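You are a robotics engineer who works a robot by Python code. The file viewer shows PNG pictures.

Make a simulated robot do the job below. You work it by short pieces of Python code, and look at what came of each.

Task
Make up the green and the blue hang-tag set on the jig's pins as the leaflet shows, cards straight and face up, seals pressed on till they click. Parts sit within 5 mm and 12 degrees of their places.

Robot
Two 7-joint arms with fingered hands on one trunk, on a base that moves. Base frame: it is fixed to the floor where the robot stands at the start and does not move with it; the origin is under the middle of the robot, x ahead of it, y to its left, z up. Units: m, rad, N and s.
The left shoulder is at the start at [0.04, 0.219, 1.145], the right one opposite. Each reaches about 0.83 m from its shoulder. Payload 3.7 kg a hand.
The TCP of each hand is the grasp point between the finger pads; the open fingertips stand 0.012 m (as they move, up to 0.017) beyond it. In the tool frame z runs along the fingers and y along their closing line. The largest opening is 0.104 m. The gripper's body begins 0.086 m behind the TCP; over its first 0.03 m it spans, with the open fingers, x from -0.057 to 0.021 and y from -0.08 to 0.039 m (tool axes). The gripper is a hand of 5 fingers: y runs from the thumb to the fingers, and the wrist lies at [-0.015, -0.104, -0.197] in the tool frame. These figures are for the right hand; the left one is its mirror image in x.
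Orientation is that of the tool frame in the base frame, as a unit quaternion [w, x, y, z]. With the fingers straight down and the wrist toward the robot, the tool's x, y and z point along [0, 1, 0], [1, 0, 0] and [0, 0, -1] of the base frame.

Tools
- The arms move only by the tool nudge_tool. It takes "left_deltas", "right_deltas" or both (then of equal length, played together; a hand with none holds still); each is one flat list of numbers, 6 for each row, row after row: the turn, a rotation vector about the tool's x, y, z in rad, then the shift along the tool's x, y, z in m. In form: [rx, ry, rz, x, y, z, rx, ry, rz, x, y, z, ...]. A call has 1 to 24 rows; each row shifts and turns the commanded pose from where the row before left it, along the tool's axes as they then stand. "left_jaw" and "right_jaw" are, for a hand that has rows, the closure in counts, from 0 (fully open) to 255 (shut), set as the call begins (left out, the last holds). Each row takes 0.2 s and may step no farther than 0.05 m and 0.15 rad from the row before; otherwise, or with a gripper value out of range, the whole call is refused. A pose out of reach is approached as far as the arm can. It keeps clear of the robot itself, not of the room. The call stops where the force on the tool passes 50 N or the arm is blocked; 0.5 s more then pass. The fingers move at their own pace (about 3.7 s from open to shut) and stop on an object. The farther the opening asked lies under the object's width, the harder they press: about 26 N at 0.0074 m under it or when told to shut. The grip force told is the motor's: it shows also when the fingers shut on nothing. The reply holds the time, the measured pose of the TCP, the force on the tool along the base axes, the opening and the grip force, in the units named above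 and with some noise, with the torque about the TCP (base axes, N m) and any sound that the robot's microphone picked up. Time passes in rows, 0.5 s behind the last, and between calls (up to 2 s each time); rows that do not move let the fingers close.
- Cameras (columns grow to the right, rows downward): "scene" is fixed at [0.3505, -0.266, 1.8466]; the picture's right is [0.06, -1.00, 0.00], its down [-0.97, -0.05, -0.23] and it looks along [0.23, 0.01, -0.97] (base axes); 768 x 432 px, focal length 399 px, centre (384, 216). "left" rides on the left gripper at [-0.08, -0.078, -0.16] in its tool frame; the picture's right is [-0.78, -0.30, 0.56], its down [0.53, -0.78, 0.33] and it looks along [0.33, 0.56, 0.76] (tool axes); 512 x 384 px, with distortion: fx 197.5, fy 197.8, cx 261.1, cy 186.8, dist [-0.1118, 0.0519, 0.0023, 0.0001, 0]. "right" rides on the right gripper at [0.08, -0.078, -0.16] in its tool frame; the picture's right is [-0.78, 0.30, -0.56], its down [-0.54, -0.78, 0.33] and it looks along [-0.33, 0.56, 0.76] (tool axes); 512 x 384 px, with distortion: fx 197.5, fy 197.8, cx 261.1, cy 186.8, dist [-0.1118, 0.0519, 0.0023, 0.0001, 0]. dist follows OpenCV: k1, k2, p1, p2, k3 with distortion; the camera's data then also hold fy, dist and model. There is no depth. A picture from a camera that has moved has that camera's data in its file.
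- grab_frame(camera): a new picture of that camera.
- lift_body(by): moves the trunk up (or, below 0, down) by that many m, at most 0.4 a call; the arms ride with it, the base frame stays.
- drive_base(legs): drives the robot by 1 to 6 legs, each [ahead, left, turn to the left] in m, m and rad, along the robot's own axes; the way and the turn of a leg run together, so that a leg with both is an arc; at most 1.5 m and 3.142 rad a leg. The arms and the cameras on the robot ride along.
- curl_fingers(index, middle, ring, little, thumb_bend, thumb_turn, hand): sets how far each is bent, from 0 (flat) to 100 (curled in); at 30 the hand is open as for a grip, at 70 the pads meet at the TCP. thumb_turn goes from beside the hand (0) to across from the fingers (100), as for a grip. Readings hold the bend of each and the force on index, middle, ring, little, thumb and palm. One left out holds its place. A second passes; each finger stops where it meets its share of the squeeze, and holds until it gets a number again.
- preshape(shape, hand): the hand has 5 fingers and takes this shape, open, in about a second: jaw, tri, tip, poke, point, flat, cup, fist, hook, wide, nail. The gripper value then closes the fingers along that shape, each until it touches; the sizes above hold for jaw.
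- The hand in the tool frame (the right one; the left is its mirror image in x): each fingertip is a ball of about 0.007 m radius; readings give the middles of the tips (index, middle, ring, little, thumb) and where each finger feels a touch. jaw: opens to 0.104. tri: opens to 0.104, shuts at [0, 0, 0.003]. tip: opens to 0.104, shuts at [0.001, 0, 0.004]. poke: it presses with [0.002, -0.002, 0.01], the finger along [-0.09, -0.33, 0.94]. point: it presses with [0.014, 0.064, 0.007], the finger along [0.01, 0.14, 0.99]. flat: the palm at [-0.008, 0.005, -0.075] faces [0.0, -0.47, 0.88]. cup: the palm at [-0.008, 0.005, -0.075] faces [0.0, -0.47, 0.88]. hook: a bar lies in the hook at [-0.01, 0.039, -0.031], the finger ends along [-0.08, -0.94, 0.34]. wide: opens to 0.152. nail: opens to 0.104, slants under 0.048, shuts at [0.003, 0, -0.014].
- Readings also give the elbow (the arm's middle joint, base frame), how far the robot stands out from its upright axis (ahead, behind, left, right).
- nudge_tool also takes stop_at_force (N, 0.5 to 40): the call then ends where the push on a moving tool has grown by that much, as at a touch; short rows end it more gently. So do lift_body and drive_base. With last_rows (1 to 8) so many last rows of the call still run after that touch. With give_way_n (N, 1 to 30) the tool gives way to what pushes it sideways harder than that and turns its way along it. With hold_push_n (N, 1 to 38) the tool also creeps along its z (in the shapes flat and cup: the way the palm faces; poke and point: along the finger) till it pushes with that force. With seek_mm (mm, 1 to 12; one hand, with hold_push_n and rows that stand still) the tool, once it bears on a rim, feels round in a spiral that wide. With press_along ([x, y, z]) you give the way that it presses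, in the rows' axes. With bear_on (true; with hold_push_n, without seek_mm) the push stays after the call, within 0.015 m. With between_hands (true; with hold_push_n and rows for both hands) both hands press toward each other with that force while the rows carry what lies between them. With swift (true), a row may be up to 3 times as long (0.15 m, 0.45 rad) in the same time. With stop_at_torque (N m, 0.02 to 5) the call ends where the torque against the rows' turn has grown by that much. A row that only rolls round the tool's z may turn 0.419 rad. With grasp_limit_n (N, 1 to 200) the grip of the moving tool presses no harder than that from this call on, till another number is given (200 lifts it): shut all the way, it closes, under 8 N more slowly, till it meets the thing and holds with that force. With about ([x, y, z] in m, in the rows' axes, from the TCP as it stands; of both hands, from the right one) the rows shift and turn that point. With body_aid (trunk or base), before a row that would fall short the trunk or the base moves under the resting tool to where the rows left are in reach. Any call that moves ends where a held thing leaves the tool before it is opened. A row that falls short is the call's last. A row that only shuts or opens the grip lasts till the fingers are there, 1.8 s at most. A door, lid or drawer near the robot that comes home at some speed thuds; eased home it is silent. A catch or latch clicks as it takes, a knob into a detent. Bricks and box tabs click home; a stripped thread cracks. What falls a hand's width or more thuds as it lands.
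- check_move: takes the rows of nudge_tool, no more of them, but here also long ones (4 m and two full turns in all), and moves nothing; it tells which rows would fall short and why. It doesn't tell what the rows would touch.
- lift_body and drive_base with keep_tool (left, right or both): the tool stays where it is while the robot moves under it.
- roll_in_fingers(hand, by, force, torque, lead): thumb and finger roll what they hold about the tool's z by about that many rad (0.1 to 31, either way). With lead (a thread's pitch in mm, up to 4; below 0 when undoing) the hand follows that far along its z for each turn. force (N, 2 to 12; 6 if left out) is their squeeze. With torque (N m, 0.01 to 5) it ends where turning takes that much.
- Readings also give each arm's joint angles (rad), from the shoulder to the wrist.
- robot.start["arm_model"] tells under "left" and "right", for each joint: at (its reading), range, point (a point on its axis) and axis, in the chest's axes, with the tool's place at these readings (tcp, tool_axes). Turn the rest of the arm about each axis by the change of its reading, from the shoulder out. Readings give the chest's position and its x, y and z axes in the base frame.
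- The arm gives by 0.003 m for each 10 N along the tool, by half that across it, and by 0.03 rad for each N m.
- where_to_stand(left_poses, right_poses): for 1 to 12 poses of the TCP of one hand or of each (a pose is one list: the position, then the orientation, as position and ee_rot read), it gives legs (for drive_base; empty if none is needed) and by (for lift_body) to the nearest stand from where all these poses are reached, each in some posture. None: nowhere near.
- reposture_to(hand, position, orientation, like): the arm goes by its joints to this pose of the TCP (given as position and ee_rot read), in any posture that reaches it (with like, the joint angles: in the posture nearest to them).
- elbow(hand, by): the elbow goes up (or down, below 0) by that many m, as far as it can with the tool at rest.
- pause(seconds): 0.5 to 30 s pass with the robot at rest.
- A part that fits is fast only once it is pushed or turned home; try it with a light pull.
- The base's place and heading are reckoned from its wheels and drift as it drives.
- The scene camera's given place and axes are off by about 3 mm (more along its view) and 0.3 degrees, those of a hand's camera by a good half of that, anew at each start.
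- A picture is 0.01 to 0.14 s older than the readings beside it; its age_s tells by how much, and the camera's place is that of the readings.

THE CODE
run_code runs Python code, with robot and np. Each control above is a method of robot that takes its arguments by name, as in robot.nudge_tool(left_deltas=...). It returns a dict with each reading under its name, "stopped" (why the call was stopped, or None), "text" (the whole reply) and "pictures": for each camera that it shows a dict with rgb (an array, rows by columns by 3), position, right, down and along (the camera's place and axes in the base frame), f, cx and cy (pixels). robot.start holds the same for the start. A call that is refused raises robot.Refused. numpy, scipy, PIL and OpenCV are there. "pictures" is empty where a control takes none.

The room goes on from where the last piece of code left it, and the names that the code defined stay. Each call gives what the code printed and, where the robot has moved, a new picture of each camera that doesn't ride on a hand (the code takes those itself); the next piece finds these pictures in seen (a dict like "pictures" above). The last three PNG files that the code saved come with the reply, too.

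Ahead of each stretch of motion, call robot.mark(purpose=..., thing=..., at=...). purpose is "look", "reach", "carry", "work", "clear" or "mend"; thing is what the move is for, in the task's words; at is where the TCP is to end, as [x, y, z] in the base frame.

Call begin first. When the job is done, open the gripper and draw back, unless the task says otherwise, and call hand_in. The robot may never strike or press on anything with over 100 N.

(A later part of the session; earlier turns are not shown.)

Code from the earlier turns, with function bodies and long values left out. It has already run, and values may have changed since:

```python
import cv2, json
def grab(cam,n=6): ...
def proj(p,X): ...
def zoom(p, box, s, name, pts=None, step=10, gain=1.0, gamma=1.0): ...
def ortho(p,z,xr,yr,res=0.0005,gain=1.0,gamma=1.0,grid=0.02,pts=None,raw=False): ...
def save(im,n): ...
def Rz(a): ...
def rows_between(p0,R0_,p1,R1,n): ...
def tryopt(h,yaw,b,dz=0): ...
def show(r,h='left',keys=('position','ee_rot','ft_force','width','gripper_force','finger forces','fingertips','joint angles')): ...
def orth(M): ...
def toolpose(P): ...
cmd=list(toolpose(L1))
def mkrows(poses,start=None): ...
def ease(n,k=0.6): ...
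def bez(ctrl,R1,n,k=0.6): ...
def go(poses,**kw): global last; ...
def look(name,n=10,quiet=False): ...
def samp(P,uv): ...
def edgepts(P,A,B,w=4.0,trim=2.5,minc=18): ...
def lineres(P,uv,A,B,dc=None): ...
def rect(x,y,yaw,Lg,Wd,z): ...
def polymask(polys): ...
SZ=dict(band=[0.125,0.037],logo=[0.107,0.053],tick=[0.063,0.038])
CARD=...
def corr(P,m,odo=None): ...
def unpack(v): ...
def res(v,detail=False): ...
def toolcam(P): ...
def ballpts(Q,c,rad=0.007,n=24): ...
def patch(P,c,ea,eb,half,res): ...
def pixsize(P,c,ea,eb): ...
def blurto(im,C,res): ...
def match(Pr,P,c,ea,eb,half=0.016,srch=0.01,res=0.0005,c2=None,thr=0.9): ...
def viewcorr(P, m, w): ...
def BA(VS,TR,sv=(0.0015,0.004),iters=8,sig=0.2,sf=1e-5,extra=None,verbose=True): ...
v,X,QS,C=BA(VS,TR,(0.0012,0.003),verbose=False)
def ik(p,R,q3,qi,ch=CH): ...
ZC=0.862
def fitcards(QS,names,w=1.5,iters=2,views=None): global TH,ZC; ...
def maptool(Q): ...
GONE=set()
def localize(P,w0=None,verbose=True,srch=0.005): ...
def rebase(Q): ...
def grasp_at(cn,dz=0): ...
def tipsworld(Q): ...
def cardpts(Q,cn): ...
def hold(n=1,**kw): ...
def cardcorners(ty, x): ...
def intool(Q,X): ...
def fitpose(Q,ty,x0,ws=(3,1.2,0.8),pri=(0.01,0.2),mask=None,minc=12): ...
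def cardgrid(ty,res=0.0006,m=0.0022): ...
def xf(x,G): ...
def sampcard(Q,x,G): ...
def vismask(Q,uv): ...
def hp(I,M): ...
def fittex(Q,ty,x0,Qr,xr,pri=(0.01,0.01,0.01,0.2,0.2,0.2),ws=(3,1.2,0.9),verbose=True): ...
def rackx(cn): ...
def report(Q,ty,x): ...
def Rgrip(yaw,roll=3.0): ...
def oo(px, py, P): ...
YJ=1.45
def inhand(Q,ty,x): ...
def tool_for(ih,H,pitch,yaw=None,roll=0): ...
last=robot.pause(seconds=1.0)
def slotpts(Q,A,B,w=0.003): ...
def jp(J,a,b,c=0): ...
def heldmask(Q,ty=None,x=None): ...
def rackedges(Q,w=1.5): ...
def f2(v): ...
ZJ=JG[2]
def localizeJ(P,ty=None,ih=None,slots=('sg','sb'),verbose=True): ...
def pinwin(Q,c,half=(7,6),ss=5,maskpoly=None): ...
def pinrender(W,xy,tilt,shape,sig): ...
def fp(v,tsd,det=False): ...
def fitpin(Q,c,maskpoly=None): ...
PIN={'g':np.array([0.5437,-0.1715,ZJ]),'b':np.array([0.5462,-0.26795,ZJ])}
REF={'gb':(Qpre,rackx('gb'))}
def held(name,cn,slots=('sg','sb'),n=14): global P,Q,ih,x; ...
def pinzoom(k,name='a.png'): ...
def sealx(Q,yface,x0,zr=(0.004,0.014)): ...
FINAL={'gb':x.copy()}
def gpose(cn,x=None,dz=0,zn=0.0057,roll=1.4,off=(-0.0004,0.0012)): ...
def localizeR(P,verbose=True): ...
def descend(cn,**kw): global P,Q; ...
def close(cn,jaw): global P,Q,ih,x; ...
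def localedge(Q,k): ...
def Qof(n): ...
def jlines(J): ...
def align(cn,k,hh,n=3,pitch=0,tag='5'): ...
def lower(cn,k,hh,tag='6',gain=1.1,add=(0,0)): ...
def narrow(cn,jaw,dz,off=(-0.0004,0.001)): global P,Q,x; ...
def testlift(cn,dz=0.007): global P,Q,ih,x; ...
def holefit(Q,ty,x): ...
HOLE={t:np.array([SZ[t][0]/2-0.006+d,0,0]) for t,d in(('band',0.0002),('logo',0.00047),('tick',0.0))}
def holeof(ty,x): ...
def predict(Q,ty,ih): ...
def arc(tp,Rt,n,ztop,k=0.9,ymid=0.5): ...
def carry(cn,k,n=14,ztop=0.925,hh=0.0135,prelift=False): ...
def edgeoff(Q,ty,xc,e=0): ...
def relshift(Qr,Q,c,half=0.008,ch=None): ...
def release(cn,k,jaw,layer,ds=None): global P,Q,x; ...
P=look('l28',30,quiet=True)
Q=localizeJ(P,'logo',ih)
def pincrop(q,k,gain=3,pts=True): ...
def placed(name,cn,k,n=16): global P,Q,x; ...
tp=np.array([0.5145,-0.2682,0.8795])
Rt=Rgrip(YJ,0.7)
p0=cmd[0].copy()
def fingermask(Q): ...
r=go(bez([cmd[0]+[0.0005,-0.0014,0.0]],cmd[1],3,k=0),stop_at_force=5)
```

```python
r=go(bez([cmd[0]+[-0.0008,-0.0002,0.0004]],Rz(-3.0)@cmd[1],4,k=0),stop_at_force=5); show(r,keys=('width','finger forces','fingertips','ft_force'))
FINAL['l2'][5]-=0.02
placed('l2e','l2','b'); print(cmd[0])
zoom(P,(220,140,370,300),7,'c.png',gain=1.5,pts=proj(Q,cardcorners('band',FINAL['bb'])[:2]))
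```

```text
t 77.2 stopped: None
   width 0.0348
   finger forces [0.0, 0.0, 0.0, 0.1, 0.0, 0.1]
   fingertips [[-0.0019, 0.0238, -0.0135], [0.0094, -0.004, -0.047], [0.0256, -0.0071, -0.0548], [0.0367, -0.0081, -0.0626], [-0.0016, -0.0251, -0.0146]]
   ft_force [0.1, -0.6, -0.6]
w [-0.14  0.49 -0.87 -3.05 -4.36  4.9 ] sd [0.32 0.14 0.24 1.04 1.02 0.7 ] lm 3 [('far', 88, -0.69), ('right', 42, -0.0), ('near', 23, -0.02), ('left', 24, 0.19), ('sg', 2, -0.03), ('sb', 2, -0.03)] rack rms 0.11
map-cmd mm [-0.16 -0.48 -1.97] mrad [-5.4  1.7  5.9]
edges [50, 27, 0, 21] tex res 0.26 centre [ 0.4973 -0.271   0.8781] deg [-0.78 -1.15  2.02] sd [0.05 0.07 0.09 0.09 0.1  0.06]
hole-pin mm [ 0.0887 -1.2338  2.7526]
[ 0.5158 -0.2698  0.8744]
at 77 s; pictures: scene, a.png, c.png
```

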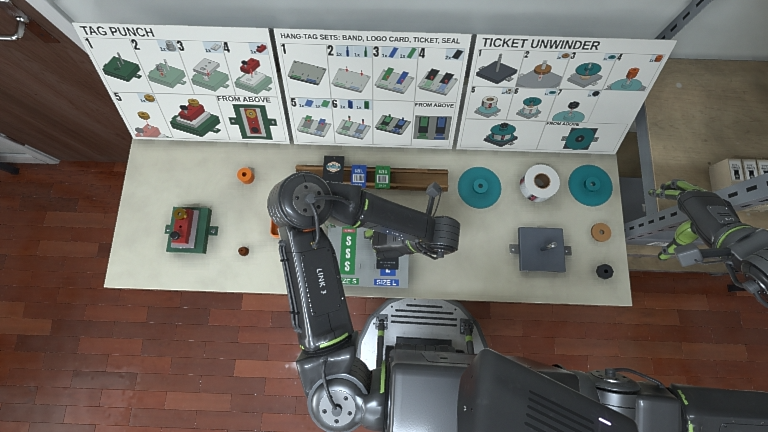

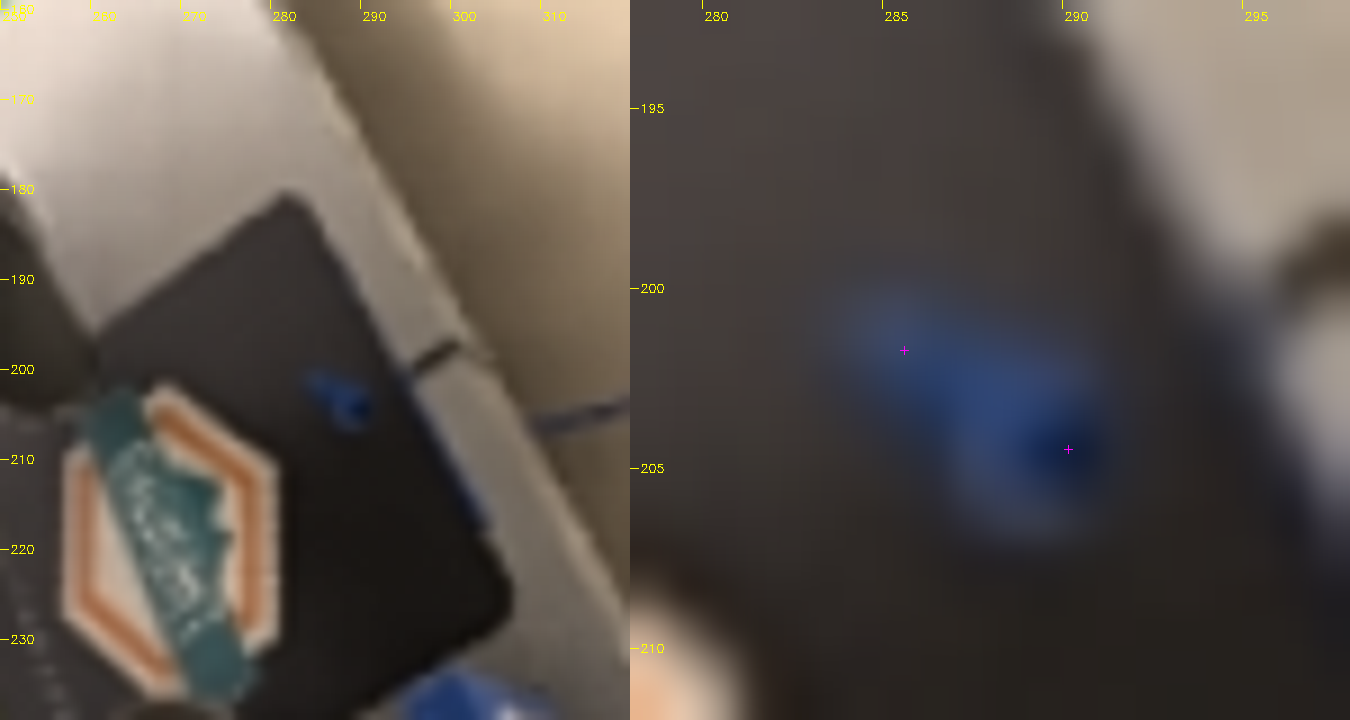

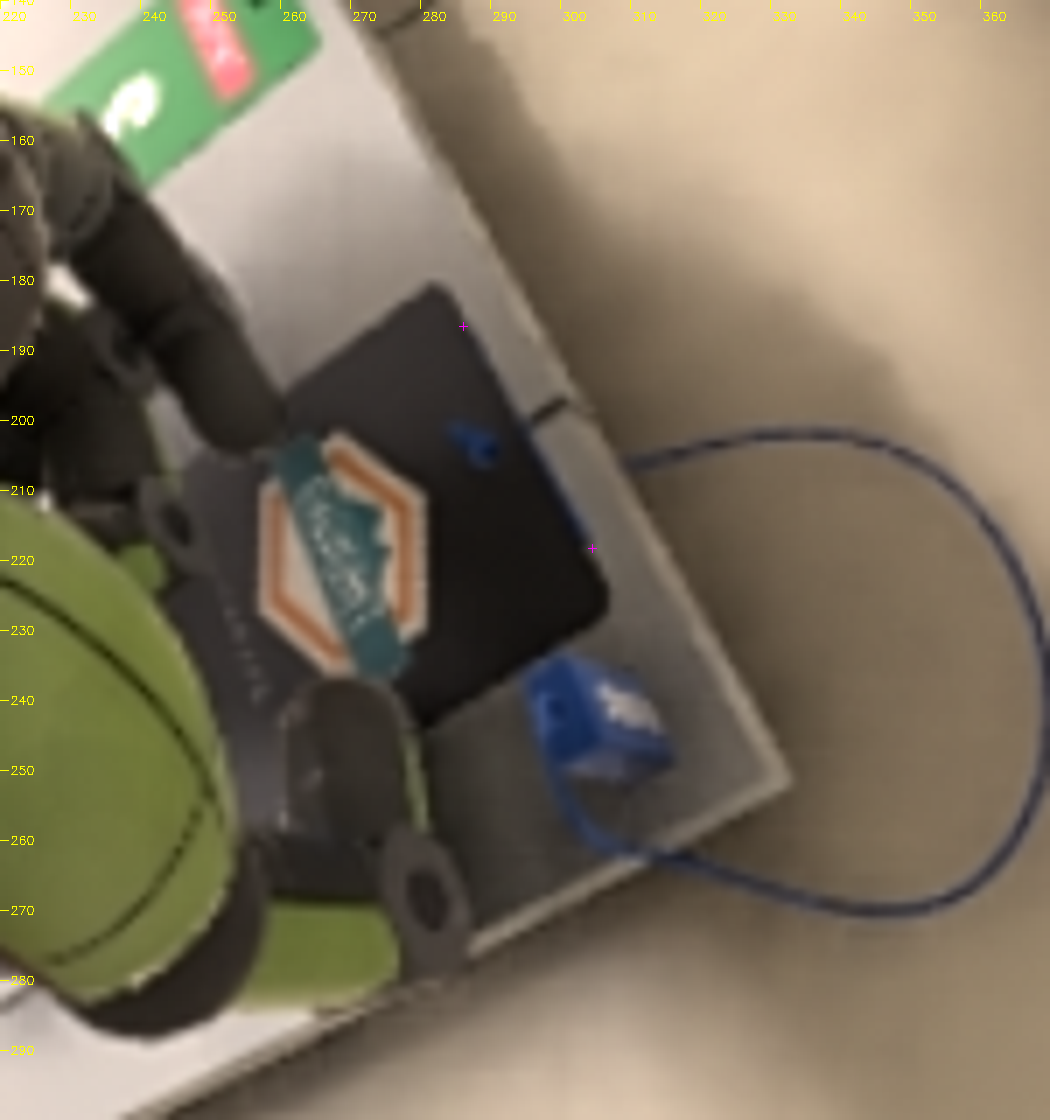

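```python
tp,Rt=gpose('l1',dz=0.016,roll=1.1)
robot.mark(purpose='reach',thing='logo card',at=list(gpose('l1')[0]))
poses=arc(tp,Rt,14,0.935); print(robot.check_move(left_deltas=mkrows(poses))['text'].split('\n')[0])
r=go(poses,left_jaw=121); show(r,keys=('width','fingertips','joint angles'))
P=look('l11',14,quiet=True); Q=localizeR(P); rebase(Q); report(Q,'logo',rackx('l1'))
x=fittex(Q,'logo',rackx('l1'),Qof('l21'),rackx('l2')); report(Q,'logo',x); print(rackx('l1'))
zoom(P,(210,140,380,300),7,'a.png',gain=1.4,pts=cardpts(Q,'l1'))
S=grab('scene',4); Sq=dict(QS['S0']); Sq['rgbf']=S['rgbf'];Sq['rgb']=S['rgb']
save(ortho(Sq,ZJ+0.001,(0.39,0.60),(-0.34,-0.10),0.00025,grid=0.02),'b.png')
```

```text
every row is in reach
t 80.5 stopped: None
   width 0.0543
   fingertips [[0.0003, 0.0338, -0.0096], [0.0094, -0.004, -0.047], [0.0256, -0.0071, -0.0548], [0.0367, -0.0081, -0.0626], [-0.0009, -0.0354, -0.0094]]
   joint angles [1.84, 0.572, -2.234, 1.557, -1.721, 1.607, -0.62]
w [ 0.64  0.69 -0.12  0.04 -1.34  0.83] sd [0.25 0.2  0.13 1.27 1.38 0.78] lm 5 edges [ 0.18 -0.62  0.09  0.24 -0.43  0.04  0.24  0.06  0.2   0.58]
map-cmd mm [ 2.87 -2.19  1.93] mrad [ 2.4  3.2 -3.8]
  edge mids in tool mm [[2.5, 27.8, 12.8], [2.3, -26.2, 11.7]] hole in tool [-46.18   0.98  12.11] hole [ 0.7292 -0.1148  0.8616]
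edges [52, 22, 0, 58] tex res 0.22 centre [ 0.6804 -0.1169  0.8625] deg [-0.37  0.49  1.71] sd [0.03 0.06 0.09 0.1  0.1  0.05]
  edge mids in tool mm [[3.0, 26.9, 12.1], [2.5, -27.1, 10.6]] hole in tool [-45.83   0.4   11.65] hole [ 0.7289 -0.1154  0.8621]
[ 0.6807 -0.116   0.8616  0.      0.      0.0238]
at 80 s; pictures: scene, a.png, b.png
```

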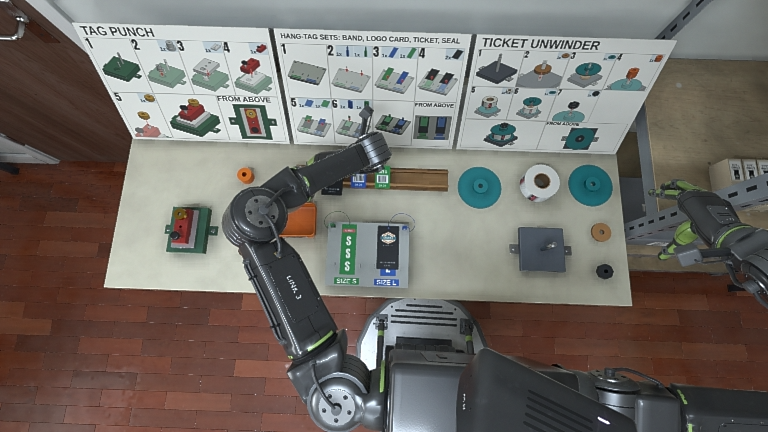

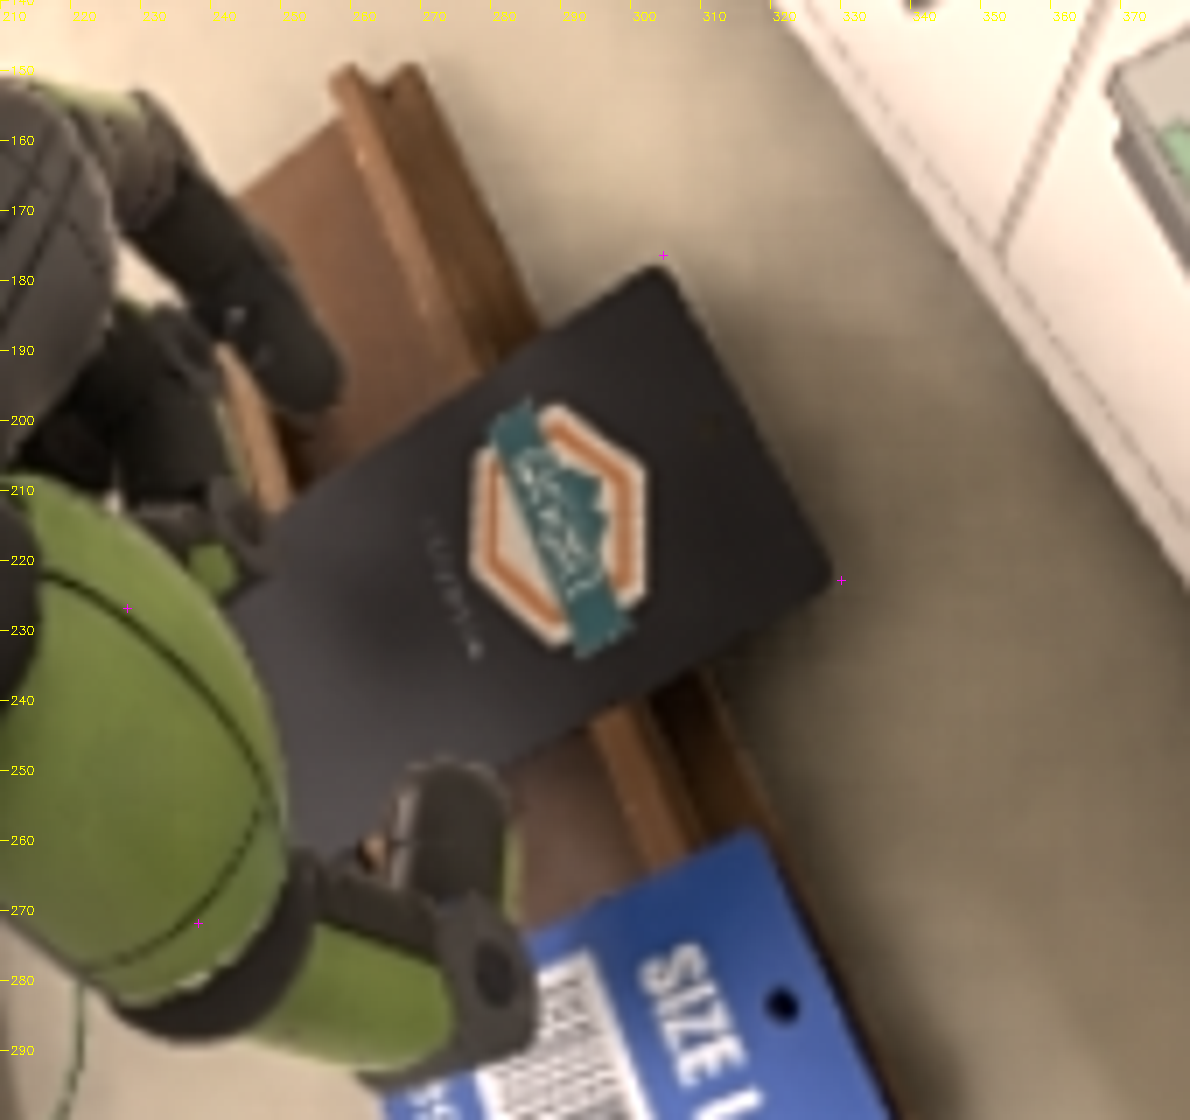

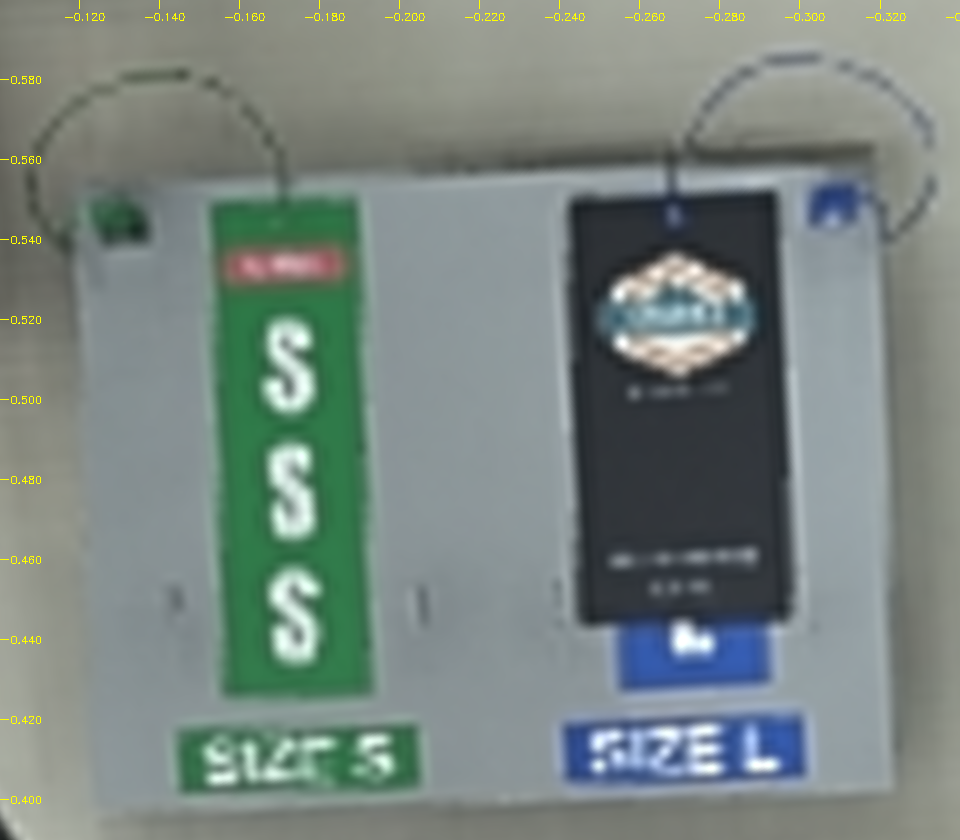

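```python
flat=(0.01,0.01,0.01,0.001,0.001,0.2)
x=fittex(Q,'logo',rackx('l1'),*REF['l2'],pri=flat); report(Q,'logo',x)
xl=x.copy(); dzc=(x[2]-ZC)*0.7; print(dzc)
tp,Rt=gpose('l1',x=xl,dz=0.0011+dzc,roll=1.1,off=(-0.0008,0.0008))
r=go(bez([[tp[0],tp[1],tp[2]+0.009],tp],Rt,5,k=0.8),stop_at_force=3); show(r,keys=('width','finger forces','fingertips'))
P=look('l12',16,quiet=True); Q=localizeR(P); rebase(Q); report(Q,'logo',rackx('l1'))
x=fittex(Q,'logo',rackx('l1'),*REF['l2'],pri=flat); report(Q,'logo',x)
x_=fittex(Q,'logo',rackx('l1'),*REF['l2']); report(Q,'logo',x_)
zoom(P,(210,140,380,300),7,'a.png',gain=1.8,gamma=0.8)
```

```text
edges [53, 22, 0, 56] tex res 0.19 centre [ 0.6803 -0.1169  0.8623] deg [-0.08  0.08  1.53] sd [0.03 0.04 0.07 0.06 0.06 0.04]
  edge mids in tool mm [[3.0, 26.9, 12.1], [2.6, -27.1, 10.9]] hole in tool [-45.75   0.23  11.44] hole [ 0.7288 -0.1156  0.8623]
0.0005049095742303833
t 81.7 stopped: None
   width 0.0543
   finger forces [0.0, 0.0, 0.0, 0.0, 0.0, 0.0]
   fingertips [[0.0003, 0.0338, -0.0096], [0.0094, -0.004, -0.047], [0.0256, -0.0071, -0.0548], [0.0367, -0.0081, -0.0626], [-0.0009, -0.0354, -0.0094]]
w [-0.01  1.54  1.1  -3.11  1.48  1.79] sd [0.27 0.24 0.12 1.46 1.54 0.8 ] lm 3 edges [ 0.05  0.57 -0.58  0.14  0.01  0.13 -0.16 -0.07  0.15]
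map-cmd mm [-0.67  1.84 -0.37] mrad [0.4 1.2 3.3]
  edge mids in tool mm [[-2.0, 25.3, -4.0], [-1.7, -28.7, -5.0]] hole in tool [-50.39  -1.98  -4.57] hole [ 0.7292 -0.1148  0.8616]
edges [56, 42, 0, 51] tex res 0.13 centre [ 0.6802 -0.1156  0.8615] deg [-0.02 -0.08  1.56] sd [0.02 0.04 0.06 0.05 0.06 0.04]
  edge mids in tool mm [[-1.4, 25.7, -3.9], [-1.3, -28.3, -4.9]] hole in tool [-49.89  -1.43  -4.53] hole [ 0.7287 -0.1143  0.8616]
edges [57, 42, 0, 50] tex res 0.12 centre [ 0.6802 -0.1157  0.8616] deg [-0.05 -0.25  1.57] sd [0.03 0.05 0.07 0.09 0.09 0.05]
  edge mids in tool mm [[-1.4, 25.7, -3.9], [-1.3, -28.4, -5.0]] hole in tool [-49.92  -1.47  -4.71] hole [ 0.7288 -0.1143  0.8618]
at 82 s; pictures: scene, a.png
```

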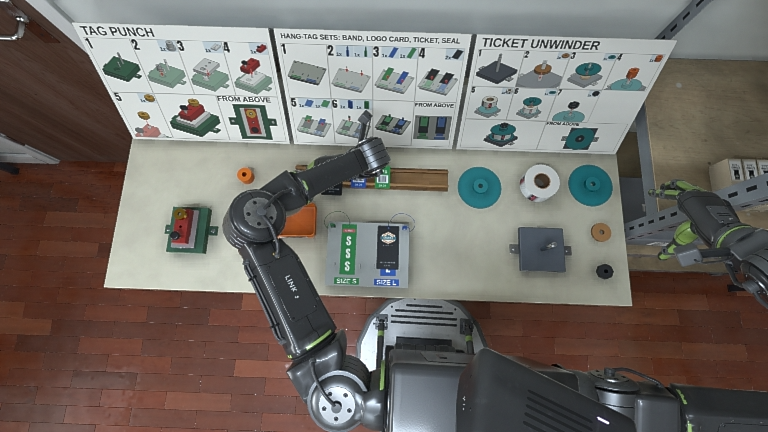

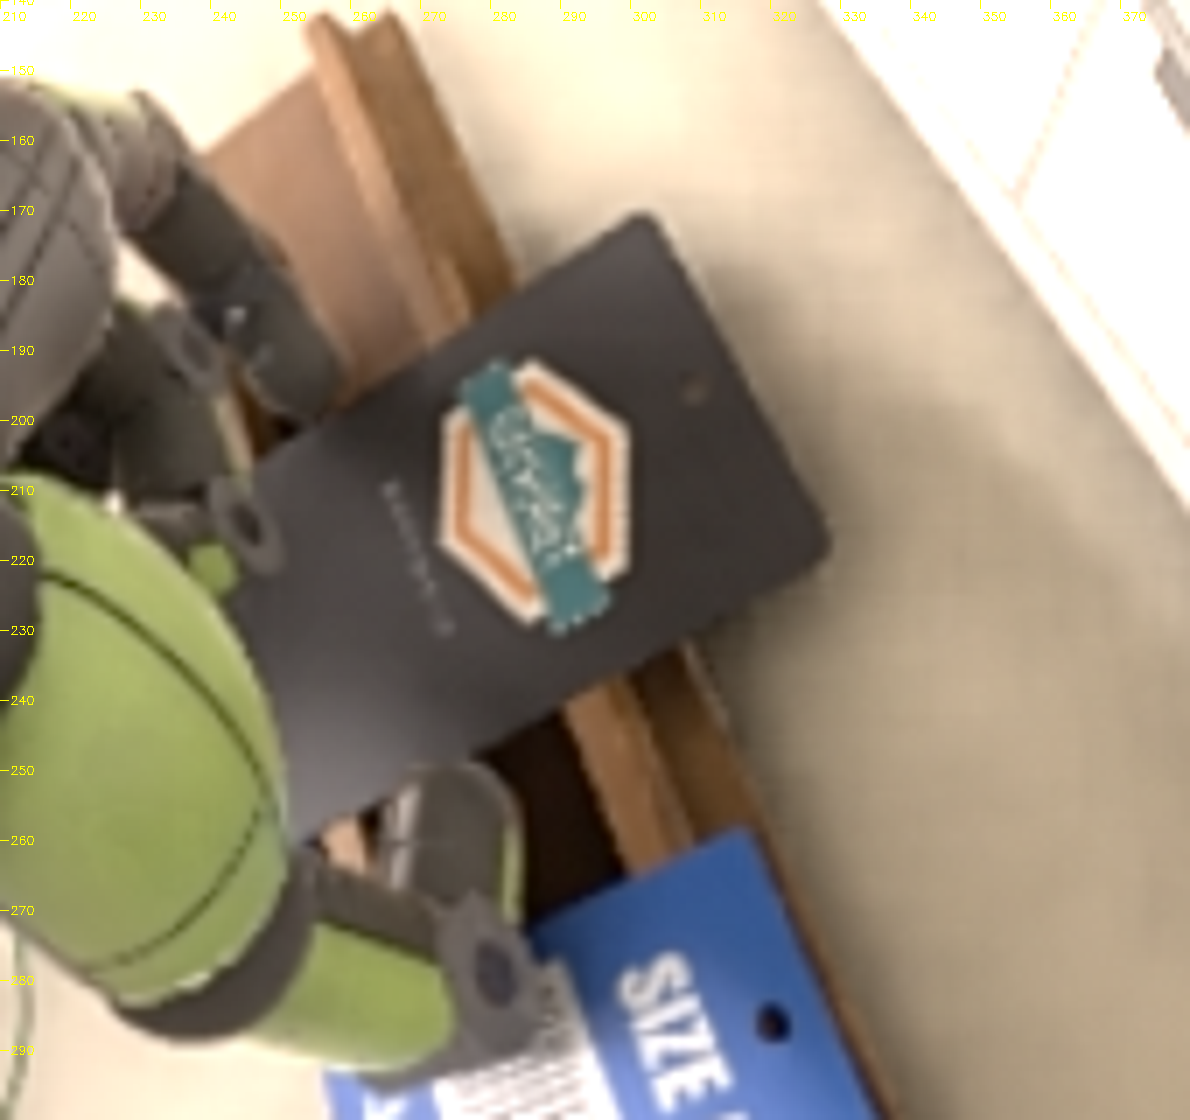

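```python
REF['l1']=REF['l2']; GONE.add('l1')
r=go([(cmd[0]+[0,0,-0.0002],cmd[1])]*4,left_jaw=148,grasp_limit_n=3); show(r,keys=('width','finger forces','fingertips','ft_force'))
P=look('l13',12,quiet=True); Q=localizeR(P); rebase(Q); x=fittex(Q,'logo',x,*REF['l1']); report(Q,'logo',x); ih=inhand(Q,'logo',x)
ff=r['left_finger forces']
if ff[0]>1 and ff[4]>1 and r['left_fingertips'][0][2]<-0.0115 and r['left_fingertips'][4][2]<-0.012:
    robot.mark(purpose='carry',thing='logo card',at=list(tool_for(ih,PIN['g']+[0,0,0.004],0)[0]))
    ok=testlift('l1'); print(ok)
zoom(P,(210,140,380,300),7,'a.png',gain=1.8,gamma=0.8)
```

```text
t 83.0 stopped: None
   width 0.0526
   finger forces [3.9, 0.0, 0.1, 0.0, 1.2, 0.1]
   fingertips [[0.0005, 0.0311, -0.0109], [0.0092, -0.0043, -0.0528], [0.0256, -0.0057, -0.0599], [0.035, -0.0076, -0.0656], [-0.001, -0.0315, -0.0107]]
   ft_force [-0.4, 0.7, 6.6]
   left_mean force [0.04, 0.2, 5.17]
   left_touch [[-0.0001, 0.0272, -0.005], None, None, None, [-0.0008, -0.0269, -0.0067]]
   right_mean force [0.2, 0.05, -0.08]
w [ 0.79  1.1  -0.53 -1.83 -1.16  2.9 ] sd [0.27 0.25 0.12 1.52 1.56 0.81] lm 4 edges [ 0.2   0.08  0.04 -0.23 -0.03  0.09]
map-cmd mm [ 0.47 -0.09  1.75] mrad [ 5.9 -3.5 -0.1]
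edges [56, 29, 0, 47] tex res 0.13 centre [ 0.6805 -0.115   0.8619] deg [ 0.19 -0.36  1.61] sd [0.03 0.05 0.07 0.09 0.09 0.05]
  edge mids in tool mm [[-1.2, 26.5, -2.6], [-1.2, -27.6, -3.8]] hole in tool [-49.76  -0.63  -3.38] hole [ 0.729  -0.1136  0.8622]
at 83 s; pictures: scene, a.png
```

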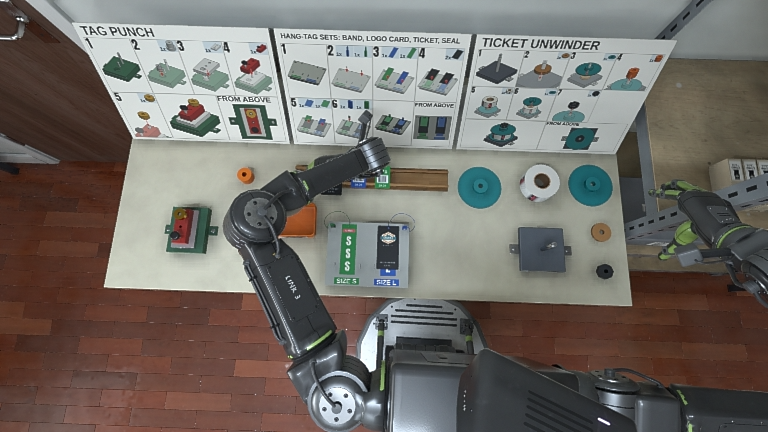

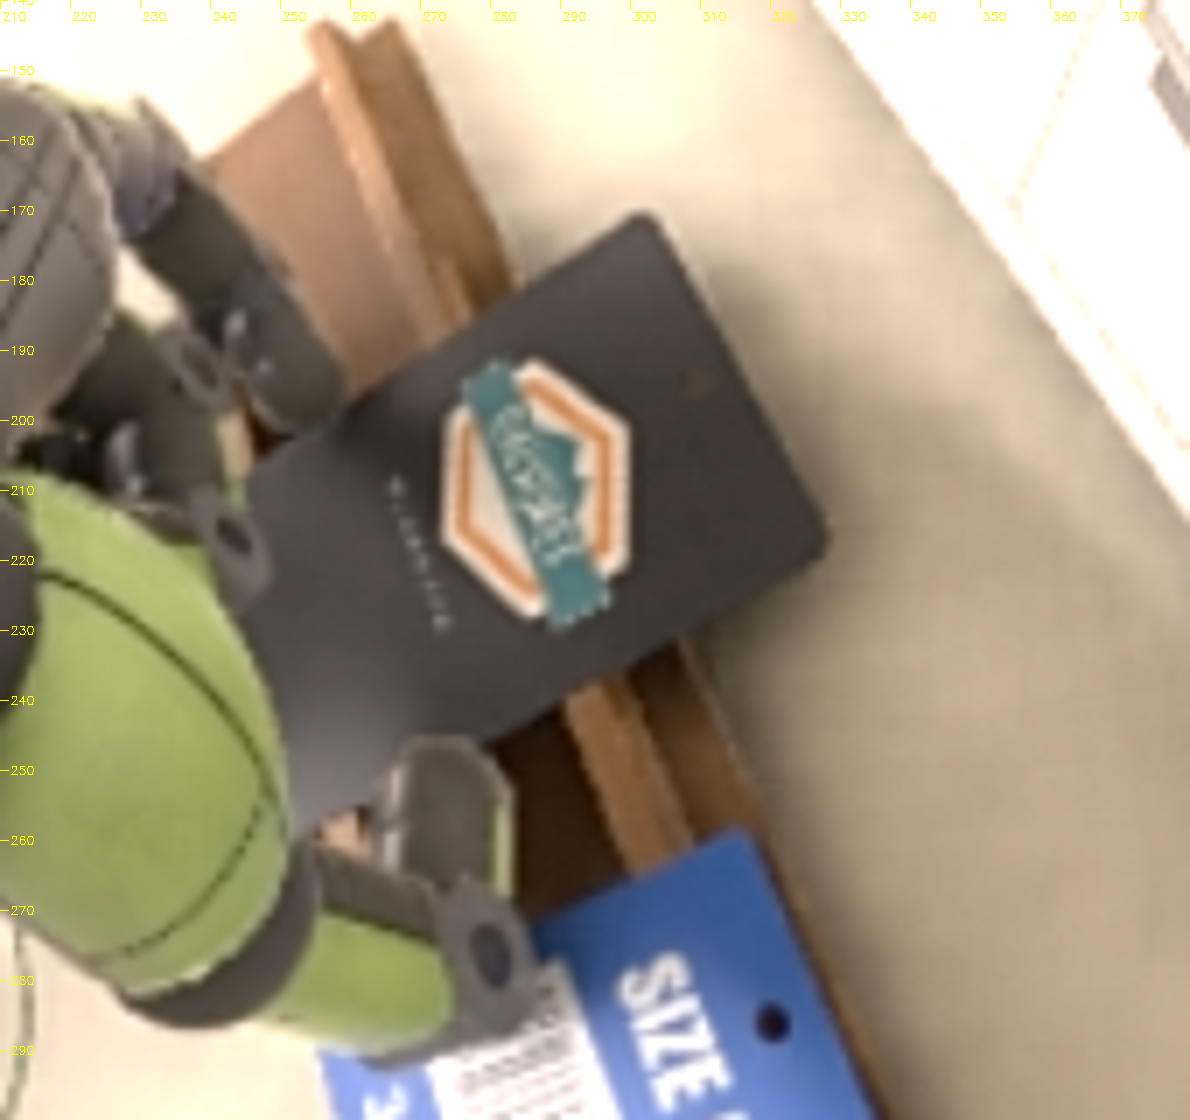

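```python
robot.mark(purpose='carry',thing='logo card',at=list(tool_for(ih,PIN['g']+[0,0,0.004],0)[0]))
p0=cmd[0].copy()
r=go([(p0+[0,0,d],cmd[1]) for d in(0.001,0.002,0.0035,0.005,0.007)]); show(r,keys=('width','finger forces','fingertips'))
P=look('l1tl',12,quiet=True); Q=localizeR(P); rebase(Q); x=fittex(Q,'logo',predict(Q,'logo',ih),*REF['l1']); report(Q,'logo',x); ih=inhand(Q,'logo',x)
zoom(P,(210,140,380,300),7,'a.png',gain=1.8,gamma=0.8)
```

```text
STOPPED stopped in row 5 (left hand): the held thing left the tool; the commanded pose is now the measured one
t 84.4 stopped: stopped in row 5 (left hand): the held thing left the tool; the commanded pose is now the measured one
   width 0.0501
   finger forces [0.1, 0.1, 0.0, 0.1, 0.0, 0.0]
   fingertips [[-0.0016, 0.0299, -0.0124], [0.0092, -0.0035, -0.0494], [0.0249, -0.007, -0.0555], [0.0366, -0.0082, -0.063], [-0.001, -0.0308, -0.0129]]
w [-0.1   0.79  0.17  0.48 -2.28  0.6 ] sd [0.24 0.19 0.12 1.34 1.46 0.78] lm 5 edges [ 0.29 -0.48  0.02  0.27  0.09  0.23  0.6 ]
map-cmd mm [-0.18 -0.02 -2.51] mrad [-3.2 -0.8 -1. ]
edges [55, 35, 0, 56] tex res 0.18 centre [ 0.6805 -0.1144  0.8619] deg [0.17 0.04 1.81] sd [0.03 0.05 0.08 0.09 0.09 0.05]
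  edge mids in tool mm [[-1.3, 26.9, 1.8], [-1.5, -27.1, 0.8]] hole in tool [-49.96   0.01   1.49] hole [ 0.729  -0.1129  0.8619]
at 85 s; pictures: scene, a.png
```

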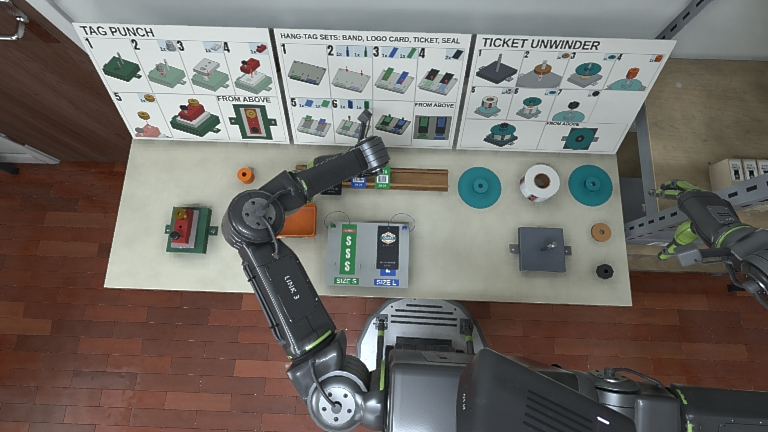

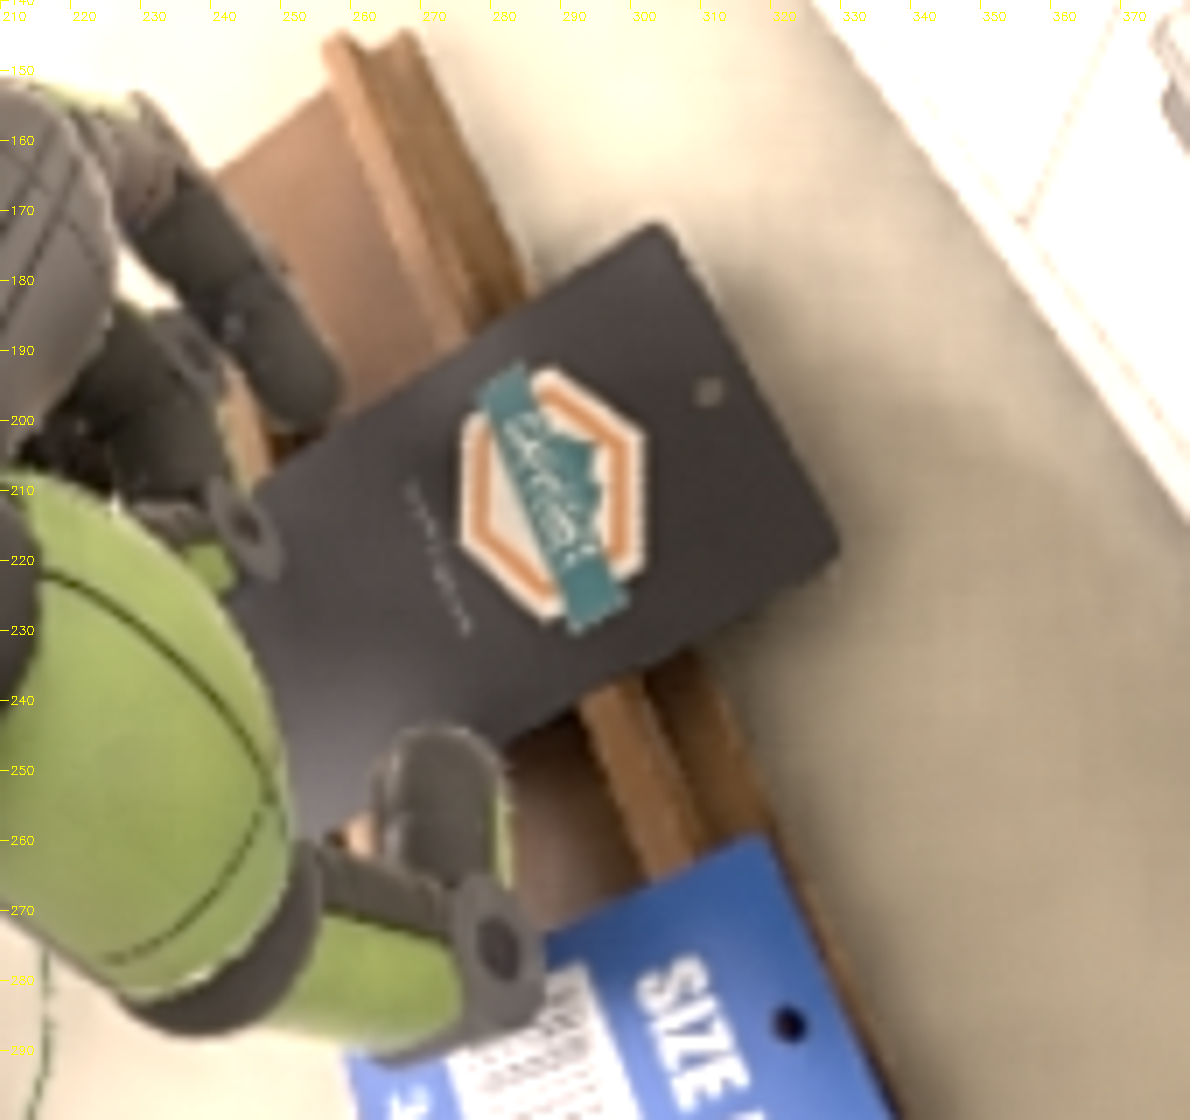

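```python
xl=x.copy(); xl[2]=ZC; xl[3:5]=0
tp,Rt=gpose('l1',x=xl,dz=0.0045,roll=1.1,off=(-0.0008,0.0007))
robot.mark(purpose='mend',thing='logo card',at=list(tp-[0,0,0.0037]))
r=go(bez([tp],Rt,3),left_jaw=135); show(r,keys=('width','finger forces','fingertips','ft_force'))
def onrack(name,cn):
    global P,Q,x,ih
    ty=CARD[cn][0]; P=look(name,12,quiet=True); Q=localizeR(P); rebase(Q); x=fittex(Q,ty,x,*REF[cn]); report(Q,ty,x); ih=inhand(Q,ty,x)
onrack('l1m1','l1')
```

```text
t 85.5 stopped: None
   width 0.0496
   finger forces [0.0, 0.0, 0.0, 0.0, 0.1, 0.0]
   fingertips [[-0.0002, 0.0318, -0.0139], [0.0095, -0.0045, -0.0465], [0.0239, -0.0063, -0.0559], [0.0359, -0.0082, -0.062], [-0.0001, -0.032, -0.0132]]
   ft_force [-0.4, 0.2, -0.2]
w [ 1.63  1.61  1.16 -0.63 -0.66  2.1 ] sd [0.27 0.25 0.12 1.52 1.59 0.82] lm 4 edges [ 0.19  0.05  0.06 -0.24 -0.03  0.08]
map-cmd mm [-0.45  0.57 -0.05] mrad [ 2.6 -0.1 -2.6]
edges [56, 35, 0, 56] tex res 0.16 centre [ 0.6805 -0.114   0.8617] deg [ 0.24 -0.13  1.81] sd [0.03 0.05 0.07 0.09 0.09 0.05]
  edge mids in tool mm [[-1.2, 26.2, -0.9], [-1.3, -27.9, -1.8]] hole in tool [-49.82  -0.73  -1.45] hole [ 0.729  -0.1125  0.8618]
at 86 s; pictures: scene
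```

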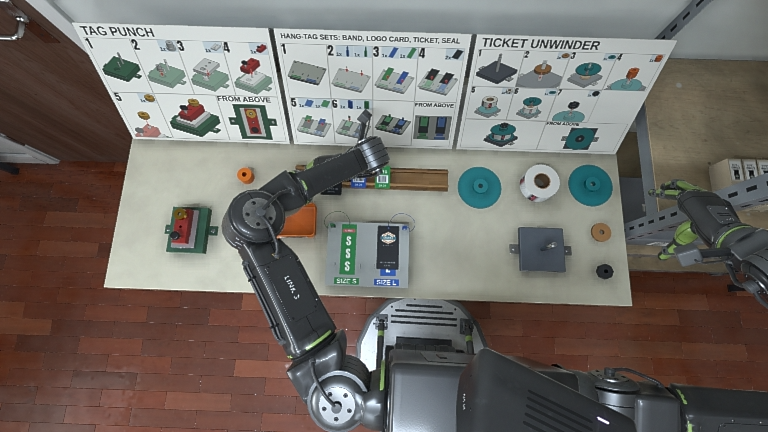

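```python
import inspect
print(CARD, SZ, HOLE, GONE)
show(last)
onrack('l1h','l1')
zoom(P,(180,110,400,320),5,'a.png',gain=1.4)
```

```text
{'bb': ['band', np.float64(0.6790357681823036), np.float64(-0.04594016877222999), np.float64(1.4419910403856397)], 'l1': ['logo', np.float64(0.6806951472881878), np.float64(-0.11597420791843084), np.float64(1.361596250346649)], 'bt': ['tick', np.float64(0.68224949658028), np.float64(-0.1833493477824695), np.float64(1.6495586580371664)], 'gt': ['tick', np.float64(0.6836949185496691), np.float64(-0.2454210375154153), np.float64(1.4560717713096216)], 'l2': ['logo', np.float64(0.6855952051013324), np.float64(-0.31663329136309215), np.float64(1.5203550756483077)], 'gb': ['band', np.float64(0.6874423657740875), np.float64(-0.3878409967782085), np.float64(1.4923438977735175)]} {'band': [np.float64(0.1243973639545595), np.float64(0.0373459070793701)], 'logo': [np.float64(0.10817390949026506), np.float64(0.05401714145937932)], 'tick': [np.float64(0.062436631247112635), np.float64(0.038231756666299174)]} {'band': array([0.0564, 0.    , 0.    ]), 'logo': array([0.0486, 0.    , 0.    ]), 'tick': array([0.0252, 0.    , 0.    ])} {'bb', 'gb', 'l1', 'l2'}
t 85.5 stopped: None
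   position [0.6782, -0.1158, 0.859]
   ee_rot [-0.001, -0.014, 1.0, 0.012]
   ft_force [-0.4, 0.2, -0.2]
   width 0.0496
   gripper_force 0.1
   finger forces [0.0, 0.0, 0.0, 0.0, 0.1, 0.0]
   fingertips [[-0.0002, 0.0318, -0.0139], [0.0095, -0.0045, -0.0465], [0.0239, -0.0063, -0.0559], [0.0359, -0.0082, -0.062], [-0.0001, -0.032, -0.0132]]
   joint angles [1.785, 0.599, -2.192, 1.564, -1.773, 1.623, -0.599]
w [ 1.63  1.61  1.16 -0.65 -0.67  2.1 ] sd [0.27 0.25 0.12 1.52 1.59 0.82] lm 4 edges [ 0.19  0.05  0.06 -0.24 -0.03  0.08]
map-cmd mm [-0.  0. -0.] mrad [-0. -0. -0.]
edges [56, 35, 0, 56] tex res 0.16 centre [ 0.6805 -0.114   0.8617] deg [ 0.26 -0.13  1.8 ] sd [0.03 0.05 0.07 0.09 0.09 0.05]
  edge mids in tool mm [[-1.2, 26.2, -0.9], [-1.3, -27.9, -1.8]] hole in tool [-49.82  -0.73  -1.44] hole [ 0.729  -0.1125  0.8618]
at 86 s; pictures: a.png
```

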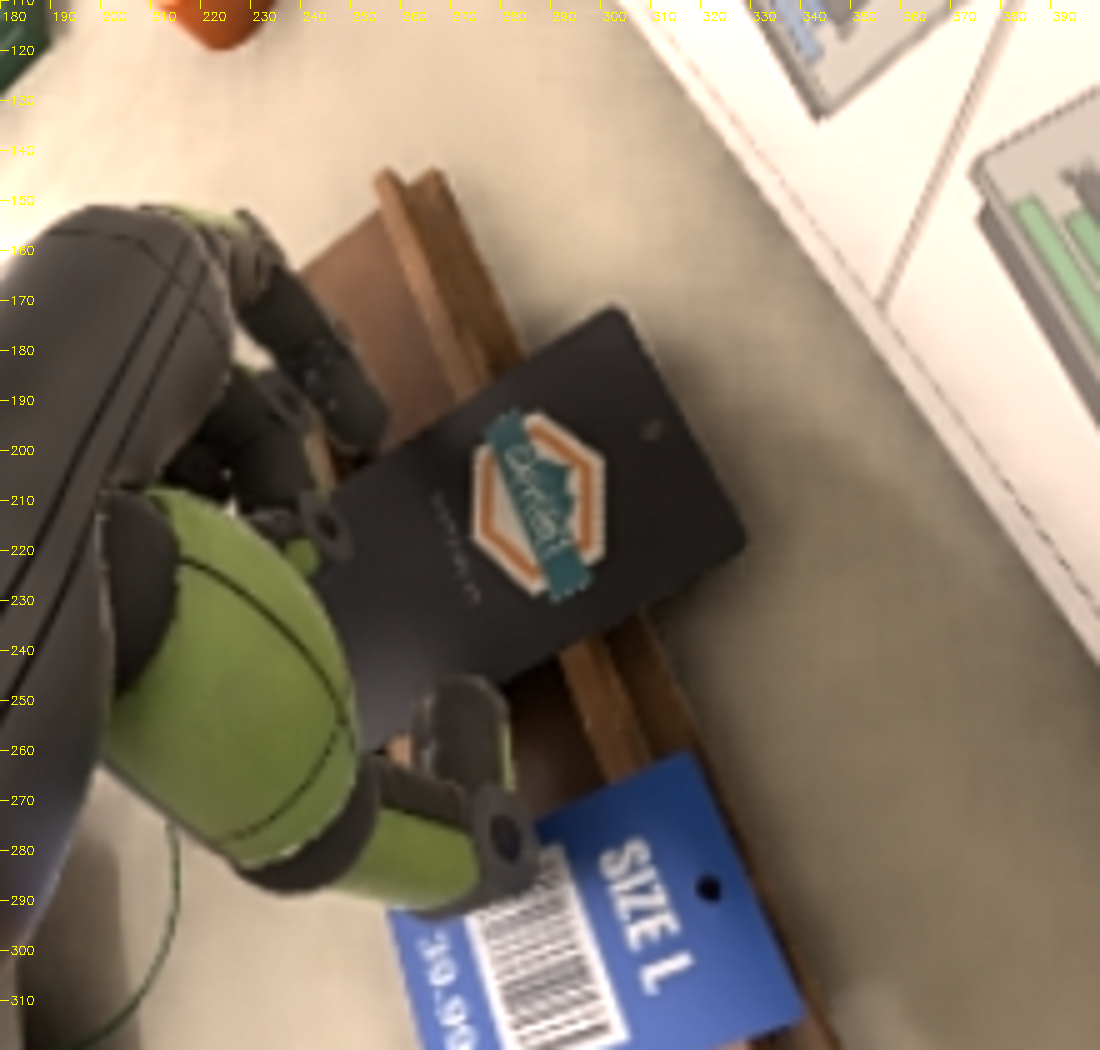

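```python
tp=cmd[0]+[0,0,-0.0038]
robot.mark(purpose='reach',thing='logo card',at=[float(v) for v in tp])
r=go(bez([tp],cmd[1],3,k=0.7),stop_at_force=3); show(r,keys=('width','finger forces','fingertips','ft_force'))
onrack('l1i','l1')
zoom(P,(210,140,380,300),6,'a.png',gain=1.4)
```

```text
t 86.4 stopped: None
   width 0.0494
   finger forces [0.3, 0.1, 0.0, 0.1, 0.2, 0.1]
   fingertips [[-0.0002, 0.0318, -0.0139], [0.0095, -0.0045, -0.0465], [0.0239, -0.0063, -0.0559], [0.0359, -0.0082, -0.062], [-0.0004, -0.0332, -0.0125]]
   ft_force [0.9, -0.9, 0.3]
   left_touch [[-0.0006, 0.0279, -0.0086], None, None, None, None]
w [ 0.82  1.85  0.89 -2.02  1.09  0.27] sd [0.28 0.26 0.12 1.58 1.64 0.85] lm 2 edges [ 0.11  0.02  0.14 -0.07 -0.02  0.11]
map-cmd mm [0.1  0.35 0.18] mrad [-0.   0.7 -1.5]
edges [56, 29, 0, 50] tex res 0.18 centre [ 0.6806 -0.1133  0.8616] deg [-0.04 -0.23  1.87] sd [0.03 0.05 0.07 0.09 0.09 0.05]
  edge mids in tool mm [[-1.1, 26.6, -4.3], [-1.4, -27.4, -5.5]] hole in tool [-49.83  -0.17  -5.1 ] hole [ 0.7292 -0.1117  0.8618]
at 86 s; pictures: scene, a.png
```

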